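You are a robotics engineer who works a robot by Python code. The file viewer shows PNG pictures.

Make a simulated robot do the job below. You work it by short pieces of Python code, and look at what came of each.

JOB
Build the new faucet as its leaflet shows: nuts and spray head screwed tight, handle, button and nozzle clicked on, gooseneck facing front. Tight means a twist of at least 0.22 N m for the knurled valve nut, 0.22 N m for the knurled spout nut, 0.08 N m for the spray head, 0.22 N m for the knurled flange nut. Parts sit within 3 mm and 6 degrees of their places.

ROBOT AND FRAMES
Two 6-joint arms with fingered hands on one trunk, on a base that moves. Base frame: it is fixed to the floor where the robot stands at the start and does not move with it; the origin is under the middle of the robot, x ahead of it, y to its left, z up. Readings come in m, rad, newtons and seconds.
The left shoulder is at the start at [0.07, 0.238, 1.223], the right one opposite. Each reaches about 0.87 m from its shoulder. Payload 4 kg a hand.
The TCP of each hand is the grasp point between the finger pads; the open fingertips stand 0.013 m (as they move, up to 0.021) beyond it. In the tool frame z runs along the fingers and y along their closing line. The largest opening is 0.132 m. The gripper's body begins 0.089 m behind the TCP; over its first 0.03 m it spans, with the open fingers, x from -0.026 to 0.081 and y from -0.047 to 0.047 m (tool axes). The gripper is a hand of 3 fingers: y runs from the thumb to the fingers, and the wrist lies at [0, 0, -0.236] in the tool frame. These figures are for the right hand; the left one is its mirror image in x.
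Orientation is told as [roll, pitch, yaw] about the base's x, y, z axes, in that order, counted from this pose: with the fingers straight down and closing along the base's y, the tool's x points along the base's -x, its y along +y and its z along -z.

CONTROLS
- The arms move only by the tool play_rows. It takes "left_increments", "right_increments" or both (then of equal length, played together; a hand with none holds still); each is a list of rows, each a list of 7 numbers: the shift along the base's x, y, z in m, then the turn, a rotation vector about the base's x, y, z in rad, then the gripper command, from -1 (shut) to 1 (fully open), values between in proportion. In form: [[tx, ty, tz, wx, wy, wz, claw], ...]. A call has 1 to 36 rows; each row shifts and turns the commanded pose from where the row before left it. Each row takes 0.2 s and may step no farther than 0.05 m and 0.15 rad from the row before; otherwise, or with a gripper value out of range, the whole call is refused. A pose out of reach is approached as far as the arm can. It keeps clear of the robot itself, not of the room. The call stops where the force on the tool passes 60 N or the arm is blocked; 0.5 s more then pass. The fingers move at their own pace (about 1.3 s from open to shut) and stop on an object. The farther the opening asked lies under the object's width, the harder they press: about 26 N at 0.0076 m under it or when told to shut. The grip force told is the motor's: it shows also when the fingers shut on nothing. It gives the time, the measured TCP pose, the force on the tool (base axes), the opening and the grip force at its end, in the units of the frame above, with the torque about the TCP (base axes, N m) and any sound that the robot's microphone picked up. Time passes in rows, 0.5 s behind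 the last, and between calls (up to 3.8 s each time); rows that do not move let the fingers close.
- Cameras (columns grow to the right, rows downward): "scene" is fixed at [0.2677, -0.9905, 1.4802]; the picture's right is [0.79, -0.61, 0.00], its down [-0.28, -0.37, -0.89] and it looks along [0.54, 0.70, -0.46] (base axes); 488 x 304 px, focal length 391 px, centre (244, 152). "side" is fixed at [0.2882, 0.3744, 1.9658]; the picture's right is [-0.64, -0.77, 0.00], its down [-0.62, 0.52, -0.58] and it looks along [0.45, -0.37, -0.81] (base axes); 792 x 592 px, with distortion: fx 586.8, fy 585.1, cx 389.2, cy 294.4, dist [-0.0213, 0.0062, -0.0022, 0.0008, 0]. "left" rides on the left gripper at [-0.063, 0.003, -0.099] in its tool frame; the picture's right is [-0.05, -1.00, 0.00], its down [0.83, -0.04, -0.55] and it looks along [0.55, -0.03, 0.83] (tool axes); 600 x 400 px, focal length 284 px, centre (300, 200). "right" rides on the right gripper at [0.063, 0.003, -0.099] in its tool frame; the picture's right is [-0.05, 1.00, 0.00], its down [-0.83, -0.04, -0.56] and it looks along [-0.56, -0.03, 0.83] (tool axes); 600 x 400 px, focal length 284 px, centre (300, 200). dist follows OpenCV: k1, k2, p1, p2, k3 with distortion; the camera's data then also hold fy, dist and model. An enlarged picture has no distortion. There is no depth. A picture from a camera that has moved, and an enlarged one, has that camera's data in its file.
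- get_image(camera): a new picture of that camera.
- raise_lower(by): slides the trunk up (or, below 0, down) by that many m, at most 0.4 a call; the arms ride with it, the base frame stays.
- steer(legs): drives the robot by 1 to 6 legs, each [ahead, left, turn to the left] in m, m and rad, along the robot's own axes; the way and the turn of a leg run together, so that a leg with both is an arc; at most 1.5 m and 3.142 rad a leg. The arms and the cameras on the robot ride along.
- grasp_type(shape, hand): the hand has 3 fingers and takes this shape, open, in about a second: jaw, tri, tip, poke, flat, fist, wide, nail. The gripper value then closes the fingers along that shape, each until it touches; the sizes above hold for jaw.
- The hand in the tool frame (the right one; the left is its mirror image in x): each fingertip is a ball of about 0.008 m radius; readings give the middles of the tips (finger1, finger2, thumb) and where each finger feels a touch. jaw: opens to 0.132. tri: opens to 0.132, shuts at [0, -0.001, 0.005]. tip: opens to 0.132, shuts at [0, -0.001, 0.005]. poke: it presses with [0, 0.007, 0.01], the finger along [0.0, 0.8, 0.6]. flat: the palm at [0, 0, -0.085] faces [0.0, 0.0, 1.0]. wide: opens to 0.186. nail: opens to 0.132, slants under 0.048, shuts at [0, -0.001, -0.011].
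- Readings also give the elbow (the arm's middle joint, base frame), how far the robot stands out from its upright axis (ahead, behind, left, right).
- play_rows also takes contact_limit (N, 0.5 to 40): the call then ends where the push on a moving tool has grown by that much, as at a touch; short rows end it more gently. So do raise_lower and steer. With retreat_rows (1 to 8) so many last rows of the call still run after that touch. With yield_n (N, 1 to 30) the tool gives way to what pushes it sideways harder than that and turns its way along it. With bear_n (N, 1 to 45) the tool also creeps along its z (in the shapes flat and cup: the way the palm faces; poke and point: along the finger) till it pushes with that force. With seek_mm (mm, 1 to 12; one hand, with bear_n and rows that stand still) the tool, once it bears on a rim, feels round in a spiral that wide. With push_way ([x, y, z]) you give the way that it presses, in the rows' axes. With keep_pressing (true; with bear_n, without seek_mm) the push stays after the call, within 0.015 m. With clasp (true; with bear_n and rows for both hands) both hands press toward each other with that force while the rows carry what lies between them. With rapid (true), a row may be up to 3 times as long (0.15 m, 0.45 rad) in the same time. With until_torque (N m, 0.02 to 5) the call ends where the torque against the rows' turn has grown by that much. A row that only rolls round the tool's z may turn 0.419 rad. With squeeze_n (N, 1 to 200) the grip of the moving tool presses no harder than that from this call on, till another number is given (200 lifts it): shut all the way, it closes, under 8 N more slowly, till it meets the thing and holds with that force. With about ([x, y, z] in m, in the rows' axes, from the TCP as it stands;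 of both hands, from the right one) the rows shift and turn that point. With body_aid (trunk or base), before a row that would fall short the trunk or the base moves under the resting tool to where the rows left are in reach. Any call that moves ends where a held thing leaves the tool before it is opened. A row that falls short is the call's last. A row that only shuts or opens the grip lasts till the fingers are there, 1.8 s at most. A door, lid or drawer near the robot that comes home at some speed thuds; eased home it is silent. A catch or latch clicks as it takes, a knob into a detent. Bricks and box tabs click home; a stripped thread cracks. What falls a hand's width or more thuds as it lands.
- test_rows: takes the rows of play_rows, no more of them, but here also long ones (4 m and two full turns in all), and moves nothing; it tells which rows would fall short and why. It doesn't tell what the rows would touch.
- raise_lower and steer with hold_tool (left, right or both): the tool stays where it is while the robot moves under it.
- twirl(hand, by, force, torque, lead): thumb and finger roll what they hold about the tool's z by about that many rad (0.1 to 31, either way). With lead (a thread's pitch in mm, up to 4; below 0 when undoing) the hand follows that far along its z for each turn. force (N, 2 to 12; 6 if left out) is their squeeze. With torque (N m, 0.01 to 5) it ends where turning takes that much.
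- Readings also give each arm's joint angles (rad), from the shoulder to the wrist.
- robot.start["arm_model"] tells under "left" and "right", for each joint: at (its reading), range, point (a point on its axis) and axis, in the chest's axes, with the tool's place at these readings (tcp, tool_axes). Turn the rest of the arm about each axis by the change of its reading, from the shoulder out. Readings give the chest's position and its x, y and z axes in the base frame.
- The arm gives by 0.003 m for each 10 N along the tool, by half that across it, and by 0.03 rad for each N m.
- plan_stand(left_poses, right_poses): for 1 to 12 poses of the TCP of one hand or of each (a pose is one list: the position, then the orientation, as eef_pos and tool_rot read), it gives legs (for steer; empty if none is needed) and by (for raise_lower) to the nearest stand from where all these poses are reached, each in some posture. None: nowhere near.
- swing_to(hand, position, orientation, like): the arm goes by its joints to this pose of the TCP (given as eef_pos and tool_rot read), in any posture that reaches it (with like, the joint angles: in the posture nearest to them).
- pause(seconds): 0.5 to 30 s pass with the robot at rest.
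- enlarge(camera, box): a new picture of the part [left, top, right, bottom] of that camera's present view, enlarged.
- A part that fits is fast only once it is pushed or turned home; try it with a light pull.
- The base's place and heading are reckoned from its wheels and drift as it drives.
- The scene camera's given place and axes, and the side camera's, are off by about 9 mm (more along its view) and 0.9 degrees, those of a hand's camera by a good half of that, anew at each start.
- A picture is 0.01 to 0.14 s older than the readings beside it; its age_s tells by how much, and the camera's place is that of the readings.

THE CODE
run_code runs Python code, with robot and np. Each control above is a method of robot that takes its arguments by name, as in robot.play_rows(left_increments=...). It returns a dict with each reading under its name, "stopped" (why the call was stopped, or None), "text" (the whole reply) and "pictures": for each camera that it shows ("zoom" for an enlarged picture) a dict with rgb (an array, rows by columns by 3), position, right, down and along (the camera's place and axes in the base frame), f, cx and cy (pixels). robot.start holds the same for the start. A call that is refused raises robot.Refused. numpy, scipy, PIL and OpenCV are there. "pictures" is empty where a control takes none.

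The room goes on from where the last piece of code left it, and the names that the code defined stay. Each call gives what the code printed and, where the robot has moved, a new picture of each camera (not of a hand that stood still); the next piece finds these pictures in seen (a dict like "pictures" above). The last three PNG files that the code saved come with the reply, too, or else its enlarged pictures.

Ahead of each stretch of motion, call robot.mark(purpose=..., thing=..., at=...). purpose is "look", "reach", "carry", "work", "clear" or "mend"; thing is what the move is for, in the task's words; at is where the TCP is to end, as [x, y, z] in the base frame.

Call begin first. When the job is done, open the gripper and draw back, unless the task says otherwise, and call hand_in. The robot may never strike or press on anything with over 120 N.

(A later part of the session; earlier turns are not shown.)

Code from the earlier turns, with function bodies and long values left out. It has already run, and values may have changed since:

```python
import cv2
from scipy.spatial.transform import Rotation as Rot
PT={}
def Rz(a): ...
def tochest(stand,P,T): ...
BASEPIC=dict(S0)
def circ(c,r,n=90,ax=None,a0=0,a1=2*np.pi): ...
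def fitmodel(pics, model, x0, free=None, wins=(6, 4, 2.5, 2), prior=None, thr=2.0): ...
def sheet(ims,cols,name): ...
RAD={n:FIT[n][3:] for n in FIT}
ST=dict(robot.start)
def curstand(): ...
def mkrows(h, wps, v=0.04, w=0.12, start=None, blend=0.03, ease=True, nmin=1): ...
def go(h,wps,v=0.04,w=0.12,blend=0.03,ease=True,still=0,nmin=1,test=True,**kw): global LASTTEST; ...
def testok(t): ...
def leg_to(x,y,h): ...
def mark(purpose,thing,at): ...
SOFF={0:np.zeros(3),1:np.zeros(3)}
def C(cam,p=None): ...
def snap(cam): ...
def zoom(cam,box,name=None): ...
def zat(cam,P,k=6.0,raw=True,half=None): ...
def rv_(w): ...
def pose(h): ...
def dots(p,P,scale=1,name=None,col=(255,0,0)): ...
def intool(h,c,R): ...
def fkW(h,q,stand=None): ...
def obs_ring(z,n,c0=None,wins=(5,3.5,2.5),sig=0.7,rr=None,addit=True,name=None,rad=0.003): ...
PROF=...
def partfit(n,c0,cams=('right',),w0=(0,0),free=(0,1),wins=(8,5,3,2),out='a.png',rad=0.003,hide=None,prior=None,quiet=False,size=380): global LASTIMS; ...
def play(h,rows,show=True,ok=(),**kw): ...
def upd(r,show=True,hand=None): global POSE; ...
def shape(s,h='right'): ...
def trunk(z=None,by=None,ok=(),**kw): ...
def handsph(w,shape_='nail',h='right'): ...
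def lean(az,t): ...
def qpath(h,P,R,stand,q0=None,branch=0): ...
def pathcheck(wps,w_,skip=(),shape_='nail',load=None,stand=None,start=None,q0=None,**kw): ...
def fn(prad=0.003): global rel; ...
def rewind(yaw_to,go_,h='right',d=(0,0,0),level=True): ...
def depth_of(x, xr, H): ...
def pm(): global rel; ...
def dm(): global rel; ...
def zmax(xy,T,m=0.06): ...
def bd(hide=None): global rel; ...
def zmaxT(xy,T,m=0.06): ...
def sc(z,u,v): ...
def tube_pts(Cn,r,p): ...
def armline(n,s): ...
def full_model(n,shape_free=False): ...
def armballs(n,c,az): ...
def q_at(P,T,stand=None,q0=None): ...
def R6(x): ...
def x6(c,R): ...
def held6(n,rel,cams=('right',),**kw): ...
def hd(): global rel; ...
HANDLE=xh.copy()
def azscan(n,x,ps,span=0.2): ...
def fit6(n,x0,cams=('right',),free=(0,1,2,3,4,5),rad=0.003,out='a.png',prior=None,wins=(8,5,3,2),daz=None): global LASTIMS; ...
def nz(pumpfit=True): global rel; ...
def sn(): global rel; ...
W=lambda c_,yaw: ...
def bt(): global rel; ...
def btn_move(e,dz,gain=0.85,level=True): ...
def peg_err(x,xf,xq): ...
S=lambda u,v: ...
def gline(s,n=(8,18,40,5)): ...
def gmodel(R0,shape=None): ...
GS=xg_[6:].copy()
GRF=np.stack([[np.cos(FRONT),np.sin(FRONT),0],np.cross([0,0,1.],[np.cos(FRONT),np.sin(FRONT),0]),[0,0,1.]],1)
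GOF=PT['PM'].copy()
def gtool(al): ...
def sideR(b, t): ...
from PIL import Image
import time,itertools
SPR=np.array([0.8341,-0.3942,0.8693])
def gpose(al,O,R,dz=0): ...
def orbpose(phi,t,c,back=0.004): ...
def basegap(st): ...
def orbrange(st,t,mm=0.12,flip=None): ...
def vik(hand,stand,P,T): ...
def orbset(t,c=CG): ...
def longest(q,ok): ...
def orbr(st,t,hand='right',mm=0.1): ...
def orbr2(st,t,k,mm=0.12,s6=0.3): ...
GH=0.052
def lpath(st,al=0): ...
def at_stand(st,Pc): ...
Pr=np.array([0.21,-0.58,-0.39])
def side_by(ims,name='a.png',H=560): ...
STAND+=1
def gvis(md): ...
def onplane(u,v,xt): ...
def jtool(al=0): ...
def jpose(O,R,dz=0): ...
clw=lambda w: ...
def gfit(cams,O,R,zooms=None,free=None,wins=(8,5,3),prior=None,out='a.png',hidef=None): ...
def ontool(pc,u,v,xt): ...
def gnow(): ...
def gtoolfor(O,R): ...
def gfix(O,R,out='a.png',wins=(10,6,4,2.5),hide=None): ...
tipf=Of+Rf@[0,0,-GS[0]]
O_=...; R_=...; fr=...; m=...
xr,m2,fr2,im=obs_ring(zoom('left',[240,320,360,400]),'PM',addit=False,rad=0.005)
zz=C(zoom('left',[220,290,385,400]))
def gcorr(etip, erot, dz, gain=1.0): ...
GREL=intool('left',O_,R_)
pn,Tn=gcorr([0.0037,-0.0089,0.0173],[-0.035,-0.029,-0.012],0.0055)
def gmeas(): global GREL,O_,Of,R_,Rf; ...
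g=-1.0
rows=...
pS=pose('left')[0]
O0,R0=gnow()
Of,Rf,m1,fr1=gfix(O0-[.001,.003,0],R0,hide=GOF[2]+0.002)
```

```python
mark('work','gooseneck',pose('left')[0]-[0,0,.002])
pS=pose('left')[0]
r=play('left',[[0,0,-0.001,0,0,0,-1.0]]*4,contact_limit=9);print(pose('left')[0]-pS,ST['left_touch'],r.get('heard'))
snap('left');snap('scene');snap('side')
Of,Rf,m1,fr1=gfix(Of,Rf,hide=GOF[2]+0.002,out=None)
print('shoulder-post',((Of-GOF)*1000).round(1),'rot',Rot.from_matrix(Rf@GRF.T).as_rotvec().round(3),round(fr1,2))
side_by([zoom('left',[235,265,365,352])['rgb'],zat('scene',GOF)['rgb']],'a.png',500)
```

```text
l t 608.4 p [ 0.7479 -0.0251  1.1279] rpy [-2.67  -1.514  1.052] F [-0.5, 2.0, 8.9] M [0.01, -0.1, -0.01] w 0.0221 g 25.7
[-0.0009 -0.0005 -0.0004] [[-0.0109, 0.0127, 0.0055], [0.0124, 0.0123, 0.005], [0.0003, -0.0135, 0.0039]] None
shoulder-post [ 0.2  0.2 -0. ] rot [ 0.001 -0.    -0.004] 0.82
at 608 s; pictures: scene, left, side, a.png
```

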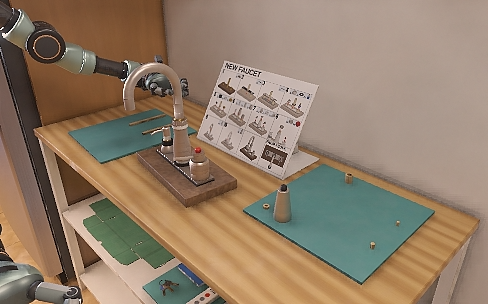

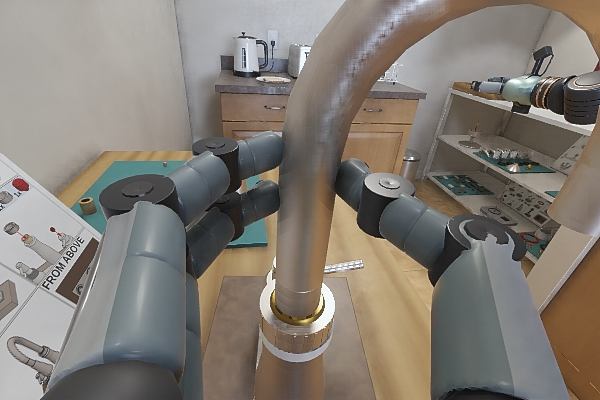

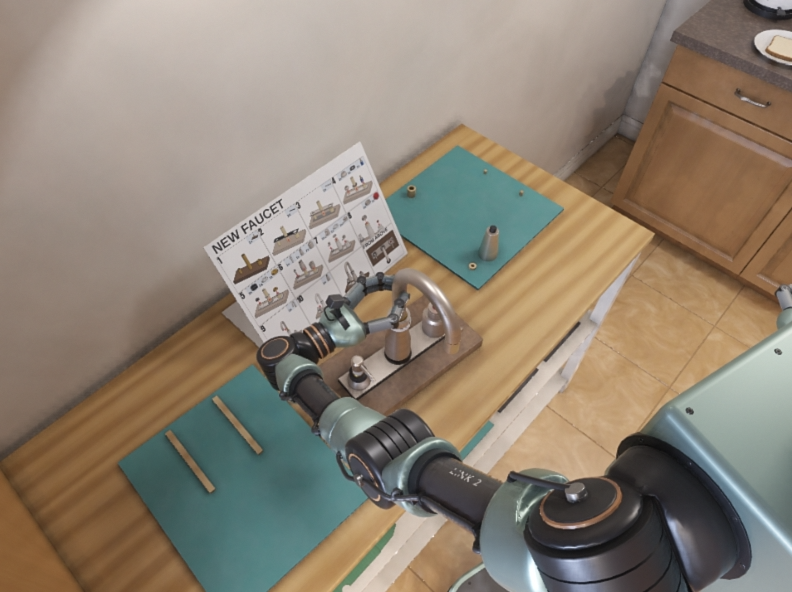

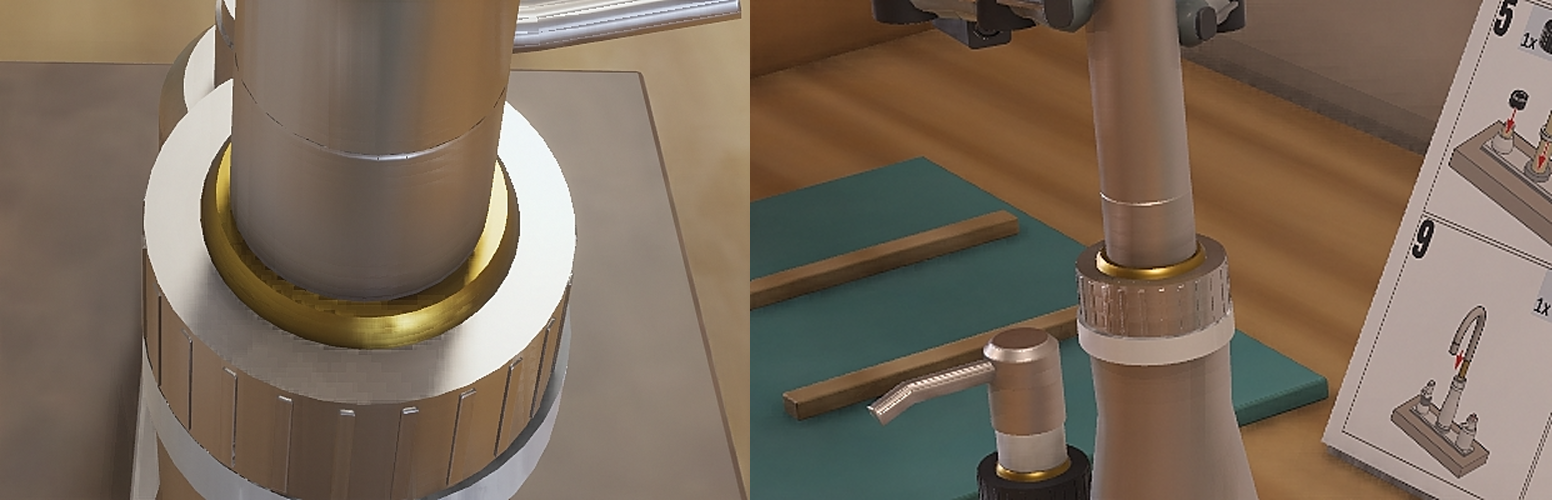

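```python
p,T=pose('left')
qp=np.array([-0.5,0.35,0,2.15,0.5,-0.95,0.3]);Pp,Tp=fkW('left',qp);print(Pp,tochest(curstand(),Pp,Tp)[0])
back=-T[:,2]*[1,1,0]
wps=[(p+back*0.06,T,clw(0.06)),(p+back*0.13+[-0.02,0,-0.005],T,clw(0.06)),(Pp,Tp,clw(0.06))]
rows,P,R=mkrows('left',wps,v=0.035,w=0.13,start=(p,T,clw(0.06)));Q,m=qpath('left',P,R,curstand());print(len(rows),m.tolist());print(P.round(3).tolist())
rows=[[0,0,0.001,0,0,0,clw(0.03)],[0,0,0,0,0,0,clw(0.045)],[0,0,0,0,0,0,clw(0.06)]]+rows
t=robot.test_rows(left_increments=rows);print(t['text'][:300])
assert testok(t) and m.min()>0.1
mark('clear','gooseneck',Pp)
play('left',rows)
snap('scene');snap('side')
Of,Rf,m1,fr1=gfix(Of,Rf,hide=GOF[2]+0.002)
print('shoulder-post',((Of-GOF)*1000).round(1),'rot',Rot.from_matrix(Rf@GRF.T).as_rotvec().round(3),round(fr1,2),'end',Of+Rf@[2*GS[4],0,GS[3]-GS[5]])
```

```text
[0.5727 0.1292 1.0193] [ 0.4005  0.2332 -0.4719]
16 [-0.01, -0.12, -9.0, -9.0, -9.0, 0.21, 0.39, 0.51, 0.64, 0.76, 0.86, 0.73, 0.61, 0.51, 0.43, 0.38, 0.36]
[[0.748, -0.025, 1.128], [0.749, -0.007, 1.128], [0.749, 0.027, 1.128], [0.744, 0.06, 1.126], [0.736, 0.09, 1.123], [0.724, 0.105, 1.116], [0.709, 0.108, 1.107], [0.694, 0.111, 1.097], [0.679, 0.113, 1.088], [0.664, 0.115, 1.078], [0.649, 0.118, 1.068], [0.634, 0.12, 1.059], [0.619, 0.122, 1.049], [0.604, 0.124, 1.04], [0.589, 0.127, 1.03], [0.578, 0.128, 1.023], [0.573, 0.129, 1.019]]
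every row is in reach
left fingertips at the last pose, as now bent (base frame): [[0.591, 0.119, 1.028], [0.593, 0.141, 1.019], [0.56, 0.126, 1.005]]
Traceback (most recent call last):
  File "code238", line 8, in <module>
    assert testok(t) and m.min()>0.1
           ^^^^^^^^^^^^^^^^^^^^^^^^^
AssertionError
at 608 s; pictures: scene, side
```

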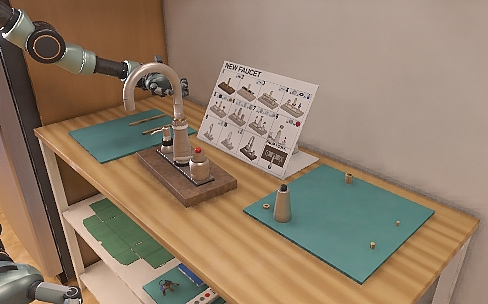

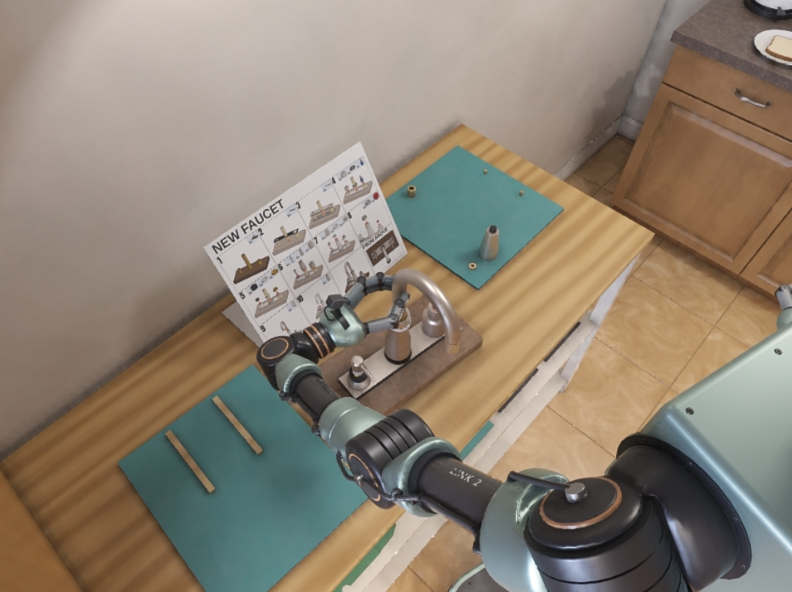

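```python
print(ST['left_joint angles'],ST['chest position'])
qp=np.array([-0.45,0.38,0,2.15,0.15,-0.95,0.35]);Pp,Tp=fkW('left',qp);print(Pp,tochest(curstand(),Pp,Tp)[0])
wps=[(p+back*0.04+[0,0,0.008],Rz(0.08)@T,clw(0.06)),(p+back*0.11+[-0.02,0,0.01],Rz(0.3)@T,clw(0.06)),(Pp,Tp,clw(0.06))]
rows,P,R=mkrows('left',wps,v=0.035,w=0.13,start=(p,T,clw(0.06)),blend=0.02);Q,m=qpath('left',P,R,curstand());print(len(rows),m.tolist());print(P.round(3).tolist())
A_,B_=gline(GS);GTUBE=GOF+B_@GRF.T
hs=handsph(0.06,'jaw','left')
print([int(1000*(np.linalg.norm((a+hs[:,:3]@b.T)[:,None]-GTUBE[None],axis=2)-hs[:,3:]-.013).min()) for a,b in zip(P,R.as_matrix())])
rows=[[0,0,0.001,0,0,0,clw(0.03)],[0,0,0,0,0,0,clw(0.045)],[0,0,0,0,0,0,clw(0.06)]]+rows
t=robot.test_rows(left_increments=rows);print(t['text'][:300])
```

```text
[0.681, 0.166, 0.0, 0.49, 1.738, -1.637, -0.36] [0.1457, -0.0365, 1.4912]
[0.6207 0.1956 1.0377] [ 0.4372  0.3064 -0.4535]
18 [-0.01, 0.18, 0.4, 0.55, 0.66, 0.73, 0.81, 0.89, 0.95, 0.85, 0.76, 0.67, 0.59, 0.52, 0.46, 0.42, 0.38, 0.37, 0.36]
[[0.748, -0.025, 1.128], [0.749, -0.007, 1.131], [0.747, 0.025, 1.136], [0.74, 0.057, 1.137], [0.732, 0.083, 1.136], [0.723, 0.094, 1.129], [0.715, 0.103, 1.122], [0.706, 0.111, 1.114], [0.698, 0.119, 1.107], [0.689, 0.128, 1.099], [0.681, 0.136, 1.091], [0.672, 0.144, 1.084], [0.664, 0.153, 1.076], [0.655, 0.161, 1.069], [0.647, 0.17, 1.061], [0.638, 0.178, 1.054], [0.63, 0.186, 1.046], [0.624, 0.193, 1.04], [0.621, 0.196, 1.038]]
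[15, 19, 41, 68, 92, 104, 115, 122, 127, 134, 143, 153, 163, 159, 155, 152, 151, 151, 151]
every row is in reach
left fingertips at the last pose, as now bent (base frame): [[0.637, 0.183, 1.045], [0.639, 0.207, 1.044], [0.61, 0.196, 1.02]]
at 608 s; pictures: scene, side
```

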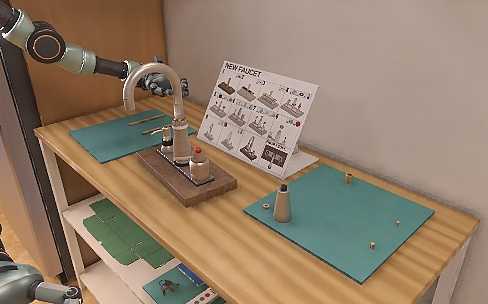

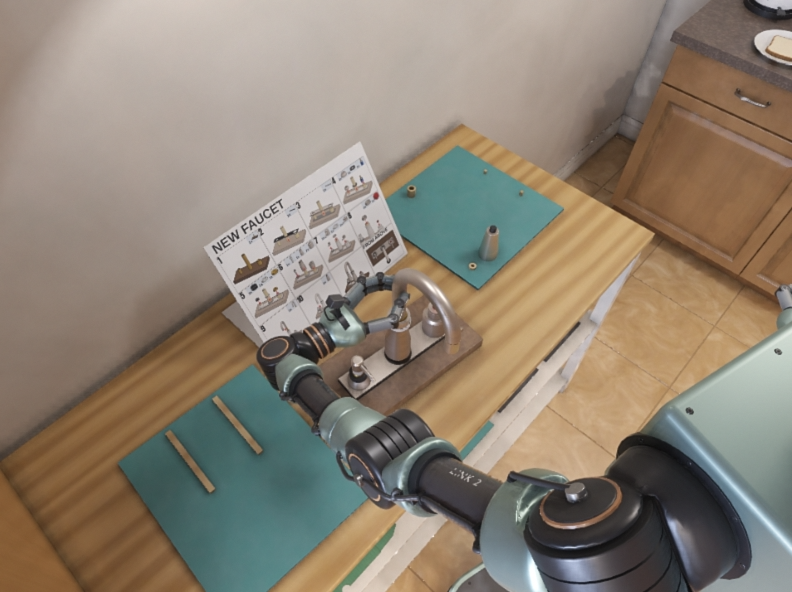

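```python
rows=[[0,0,0.001,0,0,0,clw(0.03)],[0,0,0,0,0,0,clw(0.06)]]+rows[3:]
mark('clear','gooseneck',Pp)
play('left',rows)
snap('scene');snap('side')
Of,Rf,m1,fr1=gfix(Of,Rf,hide=GOF[2]+0.002)
print('shoulder-post',((Of-GOF)*1000).round(1),'rot',Rot.from_matrix(Rf@GRF.T).as_rotvec().round(3),round(fr1,2),'end',Of+Rf@[2*GS[4],0,GS[3]-GS[5]])
```

```text
l t 614.9 p [0.6206 0.1953 1.0369] rpy [ 0.741 -0.043 -1.65 ] F [0.8, 0.2, -0.9] M [-0.01, 0.02, 0.02] w 0.0597 g 0.2
shoulder-post [-0.6  0.4  0.4] rot [ 0.003 -0.023  0.014] 0.86 end [ 0.6041 -0.0333  1.1083]
at 615 s; pictures: scene, left, side, a.png
```

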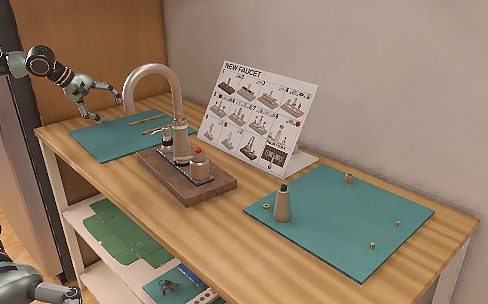

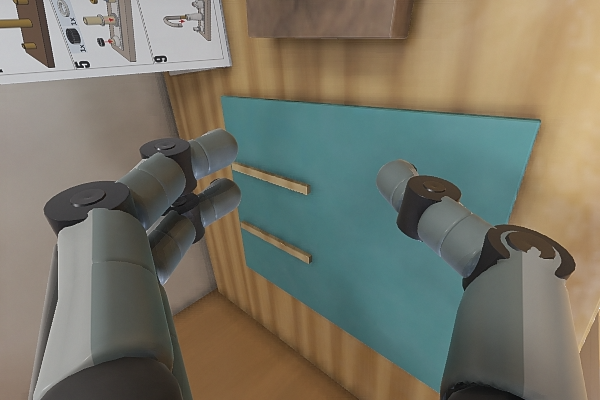

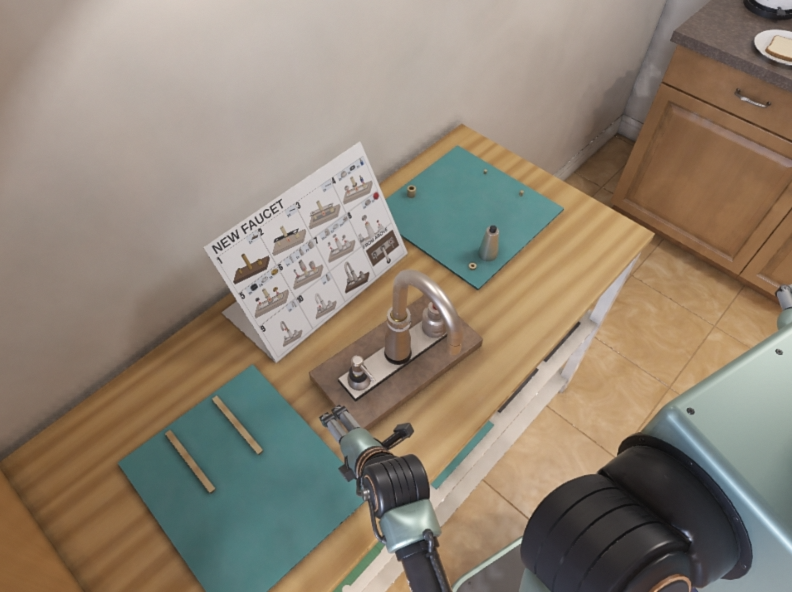

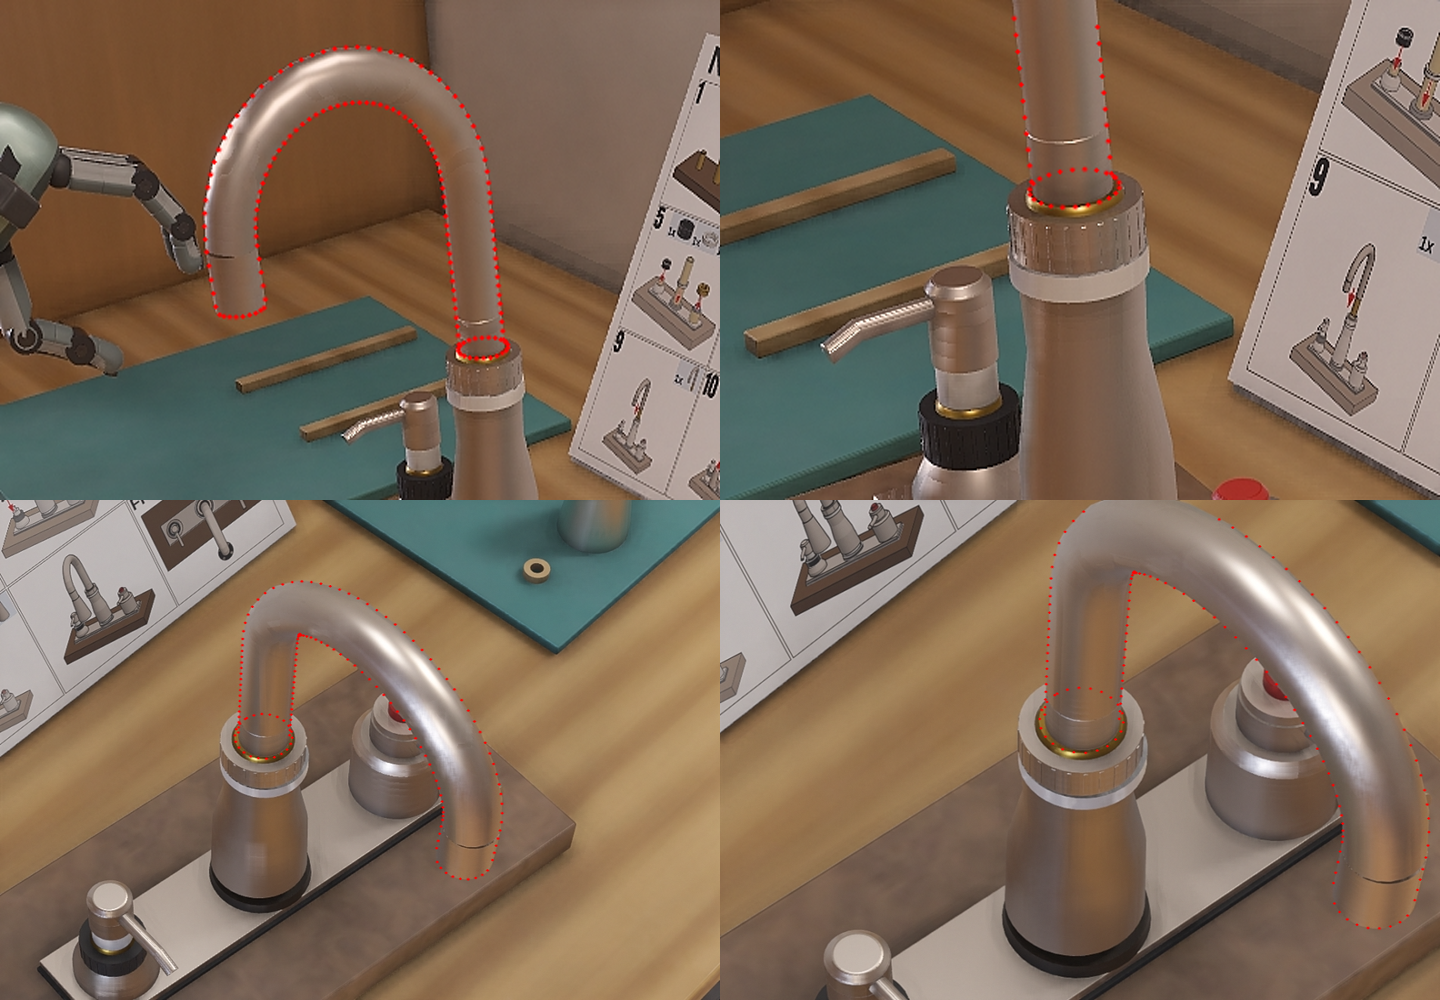

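```python
END2=Of+Rf@[2*GS[4],0,GS[3]-GS[5]];GOs,GRs=Of.copy(),Rf.copy()
CG=END2+[0,0,-0.0853+GH]
def emul(st,P,T):
    Pc,Tc=tochest(st,P,T);cs=curstand();return at_stand(cs,Pc),Rz(cs[2])@Tc
TT=np.radians(87)
for SBx in [(0.04,-0.075,0.85,1.42),(0.04,-0.06,0.85,1.42),(0.05,-0.06,0.85,1.43)]:
    W=[orbpose(np.radians(160),TT,SPR+[0,0,GH],-0.08),orbpose(np.radians(160),TT,SPR+[0,0,GH]),orbpose(np.radians(160),TT,SPR+[0,0,GH+.05]),orbpose(np.radians(140),TT,CG+[-.04,-.1,-.03]),orbpose(np.radians(130),TT,CG+[0,0,-.02])]+[orbpose(np.radians(a),TT,CG) for a in range(130,310,10)]
    st0=(at_stand(SBx,tochest(curstand(),*pose('right'))[0]),Rz(SBx[2]-curstand()[2])@pose('right')[1],0)
    rows,P,R=mkrows('right',W,start=st0,v=.04,w=.14,blend=1e-4);Q,m=qpath('right',P,R,SBx)
    print(SBx,len(rows),m.tolist(),'maxdq',np.abs(np.diff(Q,axis=0)).max(0).round(2))
    cur=pose('right');rows=[]
    for w_ in W:
        e=emul(SBx,*w_);rows.append([*map(float,e[0]-cur[0]),*map(float,Rot.from_matrix(e[1]@cur[1].T).as_rotvec()),0.0]);cur=e
    print(robot.test_rows(right_increments=rows)['text'][:500])
print(Q[::3].round(2))
```

```text
(0.04, -0.075, 0.85, 1.42) 44 [0.27, 0.3, 0.37, 0.45, 0.54, 0.66, 0.68, 0.47, 0.58, 0.72, 0.66, 0.64, 0.64, 0.6, 0.55, 0.51, 0.5, 0.45, 0.31, 0.24, 0.22, 0.22, 0.19, 0.17, 0.16, 0.16, 0.19, 0.25, 0.33, 0.42, 0.39, 0.39, 0.37, 0.31, 0.26, 0.22, 0.19, 0.2, 0.25, 0.35, 0.49, 0.47, 0.34, 0.27, 0.25] maxdq [0.17 0.18 0.   0.22 0.29 0.19 0.26]
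right hand would fall short: row 5, 6, 7, 8, 9, 10, 11, 12, 13, 14, 15, 16, 17, 18, 19, 20, 21, 22, 23 (row 5: the arm would meet the robot's body; short by 0.039 m and 0.052 rad; another posture of the arm reaches the last pose; with body_aid the robot looks for a place from which the rows are in reach)
right fingertips at the last pose, as now bent (base frame): [[0.485, -0.507, 1.16], [0.485, -0.508, 1.136], [0.456, -0.493, 1.148]]
(0.04, -0.06, 0.85, 1.42) 44 [0.27, 0.3, 0.35, 0.42, 0.51, 0.62, 0.68, 0.47, 0.51, 0.71, 0.64, 0.61, 0.6, 0.61, 0.54, 0.51, 0.49, 0.48, 0.36, 0.27, 0.25, 0.24, 0.22, 0.19, 0.18, 0.19, 0.22, 0.28, 0.38, 0.4, 0.38, 0.38, 0.32, 0.26, 0.2, 0.15, 0.12, 0.12, 0.17, 0.28, 0.43, 0.51, 0.37, 0.3, 0.28] maxdq [0.18 0.18 0.   0.24 0.31 0.19 0.26]
right hand would fall short: row 7, 8, 9, 10, 11, 12, 13, 14, 15, 16, 17, 18, 19, 20, 21, 22, 23 (row 7: the arm would meet the robot's body; short by 0.001 m and 0.14 rad; another posture of the arm reaches the last pose; with body_aid the robot looks for a place from which the rows are in reach)
right fingertips at the last pose, as now bent (base frame): [[0.473, -0.515, 1.16], [0.472, -0.516, 1.136], [0.443, -0.501, 1.148]]
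(0.05, -0.06, 0.85, 1.43) 44 [0.27, 0.3, 0.36, 0.43, 0.52, 0.63, 0.65, 0.43, 0.5, 0.71, 0.64, 0.61, 0.6, 0.61, 0.56, 0.52, 0.5, 0.48, 0.33, 0.25, 0.23, 0.22, 0.2, 0.17, 0.16, 0.17, 0.2, 0.25, 0.34, 0.42, 0.4, 0.38, 0.32, 0.27, 0.22, 0.18, 0.16, 0.17, 0.22, 0.31, 0.44, 0.52, 0.39, 0.32, 0.3] maxdq [0.17 0.17 0.   0.25 0.27 0.18 0.24]
right hand would fall short: row 5, 6, 7, 8, 9, 10, 11, 12, 13, 14, 15, 16, 17, 18, 19, 20, 21, 22, 23 (row 5: the arm would meet the robot's body; short by 0.014 m and 0.017 rad; another posture of the arm reaches the last pose; with body_aid the robot looks for a place from which the rows are in reach)
right fingertips at the last pose, as now bent (base frame): [[0.467, -0.507, 1.15], [0.467, -0.508, 1.126], [0.438, -0.493, 1.138]]
[[-0.88  0.57  0.    1.97  1.98  1.42  0.52]
 [-0.72  0.63  0.    1.59  2.    1.26  0.73]
 [-0.4   0.63  0.    1.    1.82  0.99  1.01]
 [-0.45  0.77  0.    1.1   2.02  0.97  0.91]
 [-0.55  0.66  0.    1.54  2.13  1.31  0.58]
 [-0.5   0.35  0.    1.78  1.92  1.49  0.3 ]
 [-0.42 -0.08  0.    1.85  1.55  1.51  0.13]
 [ 0.01 -0.18  0.    1.5   1.45  1.72  0.07]
 [-0.22 -0.24  0.    1.78  1.39  1.34  0.  ]
 [-0.5  -0.15  0.    2.    1.45  0.92  0.04]
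 [-0.71  0.2   0.    2.11  1.58  0.68  0.23]
 [-0.88  0.7   0.    2.07  1.42  0.63  0.75]
 [-0.99  1.11  0.    1.9   1.01  0.76  1.41]
 [-0.84  1.18  0.    1.63  0.33  0.92  2.08]
 [-0.39  0.99  0.    1.29 -0.4   1.37  2.61]]
at 615 s; pictures: scene, side
```

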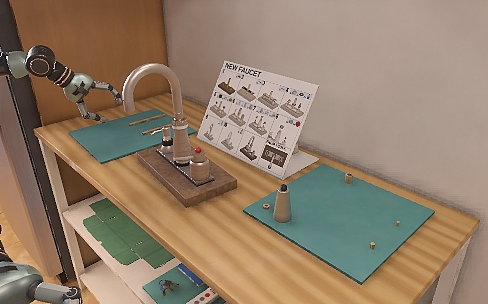

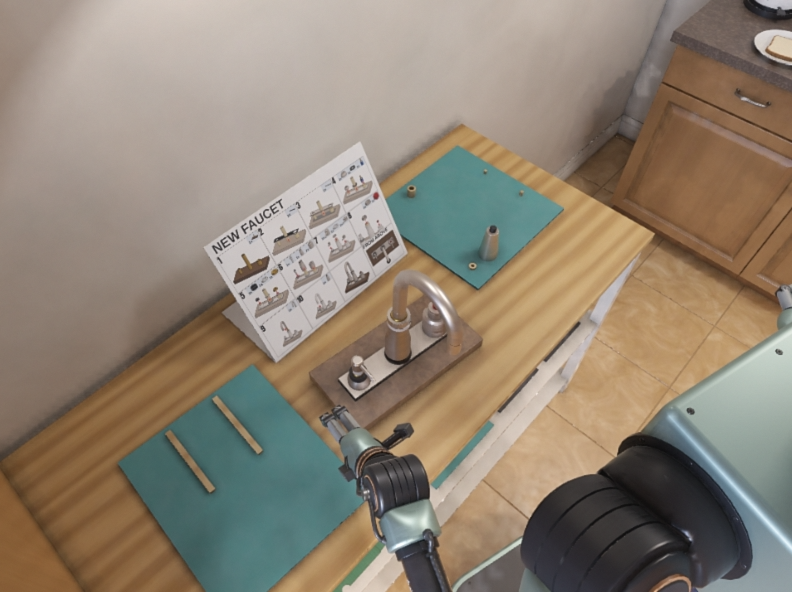

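```python
PH=np.arange(105,320,5)
ORB={87:orbset(87,CG)}
def orbr3(st,q2min,mm=0.13,s6=0.4):
    q,m,_=vik('right',st,*ORB[87])[1];r=longest(q,(m>mm)&(np.abs(q[:,5])>s6)&(q[:,1]>q2min));return r
PS=[orbpose(np.radians(p),TT,SPR+[0,0,GH]) for p in(150,160,170)];PSP=np.array([a for a,b in PS]);PST=np.array([b for a,b in PS])
for q2min in(-0.1,0.0,0.1):
    out=[]
    for x,y,h,z in itertools.product(np.arange(-0.04,0.21,0.03),np.arange(-0.12,0.13,0.03),np.arange(0.6,1.21,0.075),(1.38,1.42,1.46,1.49)):
        st=(x,y,h,z)
        if basegap(st)<0.03: continue
        o=orbr3(st,q2min)
        if o[0]<140: continue
        out.append((o,st,vik('right',st,PSP,PST)[1][1].max()))
    out.sort(key=lambda a:(-a[0][0],-a[2]))
    print('q2min',q2min)
    for o in out[:4]: print('  any ',o[0],np.round(o[1],3),round(o[2],2))
    for o in [o for o in out if o[2]>0.2][:6]: print('  pick',o[0],np.round(o[1],3),round(o[2],2))
```

```text
q2min -0.1
  any  (175, 130, 305) [-0.01  -0.12   0.975  1.42 ] 0.04
  any  (175, 125, 300) [-0.04 -0.12  0.9   1.42] -9.0
  any  (175, 120, 295) [-0.04  -0.06   0.825  1.42 ] -9.0
  any  (175, 125, 300) [-0.01 -0.09  0.9   1.42] -9.0
q2min 0.0
  any  (170, 130, 300) [-0.04  -0.12   0.975  1.42 ] -9.0
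  any  (170, 125, 295) [-0.04 -0.06  0.9   1.42] -9.0
  any  (170, 120, 290) [-0.04  -0.03   0.825  1.42 ] -9.0
  any  (170, 115, 285) [-0.04  0.03  0.75  1.42] -9.0
q2min 0.1
  any  (165, 130, 295) [-0.04 -0.12  1.05  1.46] -9.0
  any  (165, 135, 300) [-0.01 -0.09  1.05  1.46] -9.0
  any  (165, 115, 280) [-0.01  0.09  0.75  1.46] -9.0
  any  (165, 115, 280) [0.02 0.12 0.75 1.49] -9.0
at 615 s; pictures: none, as the robot has not moved
```

```python
out=[]
for x,y,h,z in itertools.product(np.arange(-0.04,0.09,0.02),np.arange(-0.24,-0.03,0.02),np.arange(0.85,1.31,0.05),(1.36,1.38,1.40,1.42,1.44)):
    st=(x,y,h,z);pk=vik('right',st,PSP,PST)[1][1].max()
    if pk<0.2: continue
    o=orbr3(st,-0.08)
    if o[0]>=150: out.append((o,st,pk))
out.sort(key=lambda a:(-a[0][0],-a[2]))
def emtest(st,a0,a1):
    W=[orbpose(np.radians(160),TT,SPR+[0,0,GH],-0.08),orbpose(np.radians(160),TT,SPR+[0,0,GH]),orbpose(np.radians(160),TT,SPR+[0,0,GH+.05]),orbpose(np.radians(145),TT,CG+[-.02,-.1,-.03]),orbpose(np.radians(a0),TT,CG+[0,0,-.02])]+[orbpose(np.radians(a),TT,CG) for a in np.linspace(a0,a1,19)]
    cur=pose('right');rows=[]
    for w_ in W:
        e=emul(st,*w_);rows.append([*map(float,e[0]-cur[0]),*map(float,Rot.from_matrix(e[1]@cur[1].T).as_rotvec()),0.0]);cur=e
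    return robot.test_rows(right_increments=rows)['text'].split('\n')[0][:200]
for o in out[:14]: print(o[0],np.round(o[1],3),round(o[2],2),emtest(o[1],o[0][1],o[0][2]))
```

```text
(180, 130, 310) [ 0.   -0.14  1.    1.42] 0.24 every row is in reach
(175, 135, 310) [-0.02 -0.22  1.05  1.38] 0.58 right hand would fall short: row 18, 19, 20, 21 (row 18: the arm can't take that pose from this posture; short by 0.001 m and 0.14 rad; another posture of the arm reaches the last pose; with body_aid 
(175, 140, 315) [ 0.   -0.24  1.1   1.4 ] 0.58 every row is in reach
(175, 140, 315) [ 0.   -0.22  1.1   1.4 ] 0.56 right hand would fall short: row 18, 19 (row 18: joint 1 at its end (1 is at the shoulder); short by 0.002 m and 0.087 rad; another posture of the arm reaches the last pose; with body_aid the robot lo
(175, 140, 315) [ 0.02 -0.24  1.15  1.42] 0.54 every row is in reach
(175, 140, 315) [ 0.02 -0.2   1.1   1.42] 0.49 every row is in reach
(175, 135, 310) [-0.02 -0.22  1.1   1.4 ] 0.44 every row is in reach
(175, 135, 310) [-0.02 -0.22  1.05  1.4 ] 0.44 every row is in reach
(175, 140, 315) [ 0.04 -0.2   1.15  1.44] 0.43 every row is in reach
(175, 135, 310) [-0.02 -0.2   1.05  1.4 ] 0.41 every row is in reach
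(175, 140, 315) [ 0.02 -0.24  1.15  1.44] 0.37 every row is in reach
(175, 130, 305) [-0.04 -0.16  0.95  1.38] 0.34 right hand would fall short: row 18, 19 (row 18: the arm can't take that pose from this posture; short by 0.002 m and 0.105 rad; another posture of the arm reaches the last pose; with body_aid the rob
(175, 140, 315) [ 0.02 -0.22  1.15  1.44] 0.34 every row is in reach
(175, 135, 310) [ 0.   -0.18  1.05  1.42] 0.33 every row is in reach
at 615 s; pictures: scene, side
```

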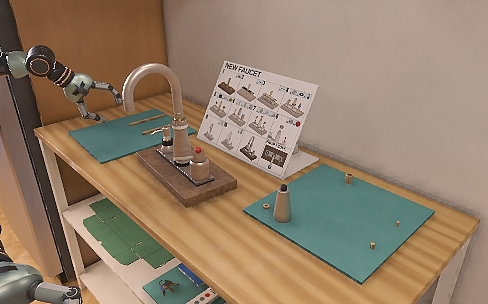

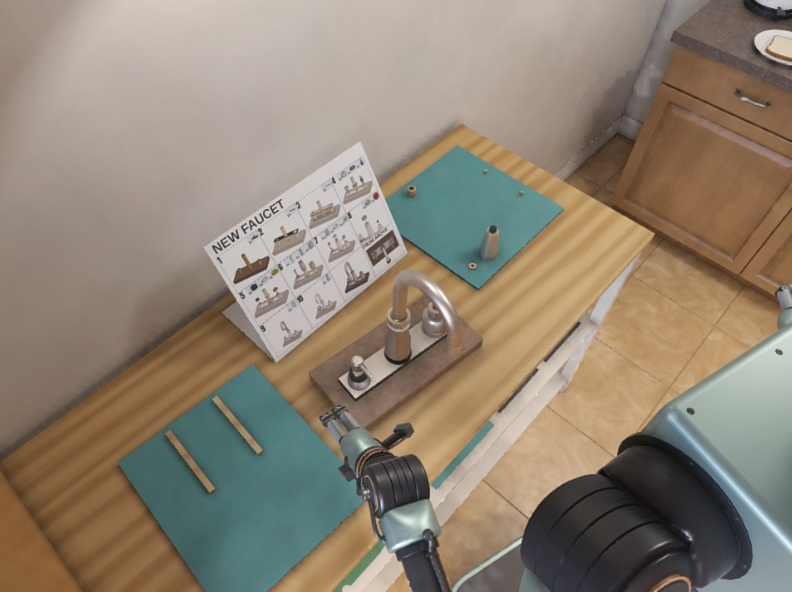

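```python
SB=(0.0,-0.19,1.06,1.42);print(orbr3(SB,-0.08),emtest(SB,135,305))
leg=leg_to(*SB[:3]);print(leg)
x0,y0,h0=ST['robot x, y, heading'];Pl=tochest(curstand(),*pose('left'))[0]
for s in np.linspace(0,1,7):
    th=leg[2]*s;V=np.eye(2)*s if s==0 else np.array([[np.sin(th),-(1-np.cos(th))],[1-np.cos(th),np.sin(th)]])/leg[2]
    d=Rz(h0)[:2,:2]@V@leg[:2];st=(x0+d[0],y0+d[1],h0+th,1.49)
    print(np.round(st,3),'gap %.3f'%basegap(st),'L',at_stand(st,Pl).round(2),'R',at_stand(st,Pr).round(2))
mark('reach','spray head',SPR+[0,0,GH])
r=upd(robot.steer(legs=[leg]))
print(ST['robot x, y, heading'],ST['chest position'],ST['stands out'])
SOFF[STAND]=np.zeros(3);STAND+=1
assert not r['stopped']
trunk(z=1.42);print(ST['chest position'])
```

```text
(175, 135, 310) every row is in reach
[-0.20517019253464286, -0.08215897512410238, 1.221]
[ 0.14  -0.037 -0.161  1.49 ] gap 0.092 L [0.62 0.2  1.04] R [ 0.25 -0.64  1.1 ]
[ 0.105 -0.048  0.043  1.49 ] gap 0.160 L [0.53 0.28 1.04] R [ 0.34 -0.62  1.1 ]
[ 0.073 -0.067  0.246  1.49 ] gap 0.185 L [0.42 0.34 1.04] R [ 0.42 -0.58  1.1 ]
[ 0.046 -0.091  0.45   1.49 ] gap 0.185 L [0.31 0.37 1.04] R [ 0.49 -0.52  1.1 ]
[ 0.024 -0.121  0.653  1.49 ] gap 0.193 L [0.19 0.39 1.04] R [ 0.54 -0.45  1.1 ]
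[ 0.008 -0.154  0.856  1.49 ] gap 0.208 L [0.06 0.38 1.04] R [ 0.58 -0.38  1.1 ]
[ 0.   -0.19  1.06  1.49] gap 0.229 L [-0.05  0.34  1.04] R [ 0.61 -0.29  1.1 ]
l t 618.5 p [-0.0538  0.3359  1.0358] rpy [ 0.735 -0.04  -0.414] F [0.1, -0.4, 0.0] M [0.03, 0.01, -0.01] w 0.0597 g 0.1
r t 618.5 p [ 0.6252 -0.2754  1.0994] rpy [0.057 1.501 3.079] F [-0.4, 0.7, 0.0] M [0.03, 0.02, 0.01] w 0.0165 g 0.1
[0.0088, -0.1874, 1.082] [0.0105, -0.1875, 1.4891] [0.477, 0.254, 0.419, 0.595]
r t 619.9 p [ 0.6238 -0.2765  1.0294] rpy [0.08  1.5   3.103] F [-0.4, -0.9, 0.0] M [-0.01, 0.0, 0.0] w 0.0165 g 0.0
[0.0098, -0.1885, 1.4212]
at 620 s; pictures: scene, right, left, side
```

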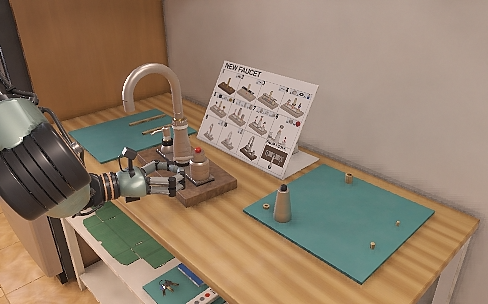

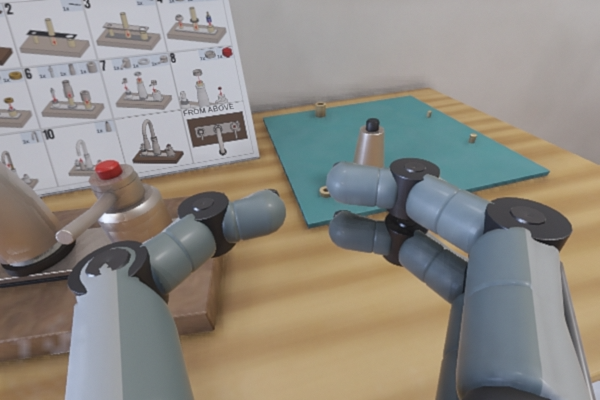

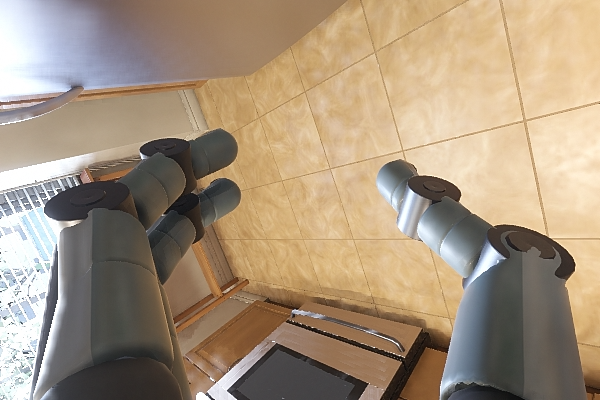

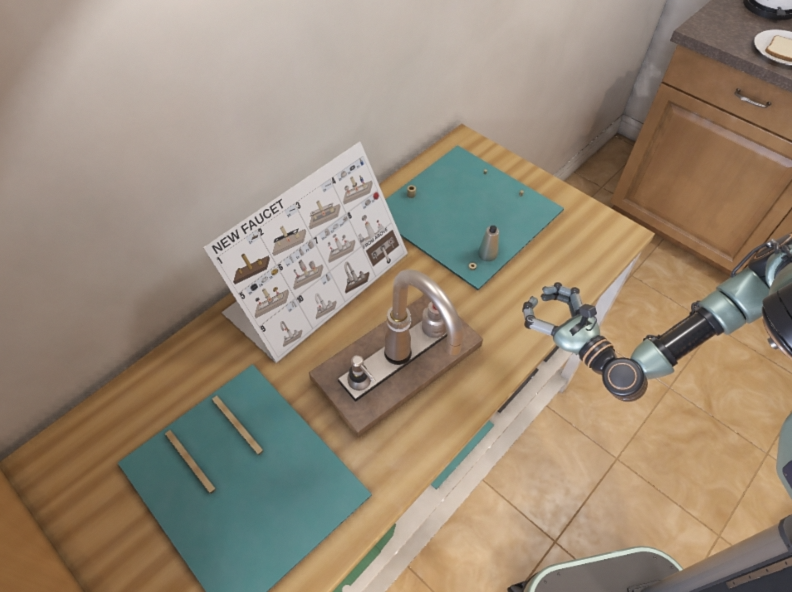

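```python
shape('jaw','right')
snap('right');snap('scene');snap('side')
xf=partfit('spray',SPR,('scene','side'),free=(0,1),rad=0.003,out=None);i1=LASTIMS
xh=partfit('spray',xf[:3],('right',),free=(0,1),rad=0.012,out=None);i2=LASTIMS
print(PROF['btn'],PT['btn'],HANDLE)
cb=np.array([*PT['PR'][:2],0.993-PROF['btn'][-1][1]])
bf=partfit('btn',cb,('scene','side'),free=(0,1,2),rad=0.002,out=None,hide=0.0);i3=LASTIMS
bh=partfit('btn',bf[:3],('right',),free=(0,1),rad=0.01,out=None);i4=LASTIMS
sheet(i1+i2+i3+i4,3,'a.png')
pr=C('right',BASEPIC['right']);Image.fromarray(cv2.resize(dots(pr,np.array([PT[k] for k in['L1','L2','mR_fl','mR_fr','mR_nl','mR_nr','B_nr','B_fr']])),(1500,1000),interpolation=cv2.INTER_CUBIC)).save('b.png')
```

```text
r t 620.8 p [ 0.6238 -0.2763  1.0292] rpy [0.075 1.501 3.098] F [-0.5, -0.9, -0.7] M [0.0, 0.02, -0.01] w 0.1247 g 0.0
  spray scene+side [ 0.8342 -0.394   0.8693  0.      0.    ] moved [0.1 0.2 0. ] fit 0.86
  spray right [ 0.8387 -0.384   0.8693  0.      0.    ] moved [ 4.5 10.   0. ] fit 0.80
[(np.float64(0.008830682947982465), np.float64(0.007423058704145245)), (np.float64(0.008830682947982465), np.float64(0.015329983949453651)), (np.float64(0.007158989292688955), np.float64(0.01733998394945365))] [ 0.8282 -0.3366  0.8852] [ 0.7445 -0.1348  0.9587 -0.0004 -0.0088 -3.146 ]
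  btn scene+side [ 0.7442 -0.1349  0.9754  0.      0.    ] moved [-0.5  0.2 -0.2] fit 0.84
  btn right [ 0.7424 -0.1284  0.9754  0.      0.    ] moved [-1.8  6.5  0. ] fit 0.46
at 621 s; pictures: scene, right, side, a.png, b.png
```

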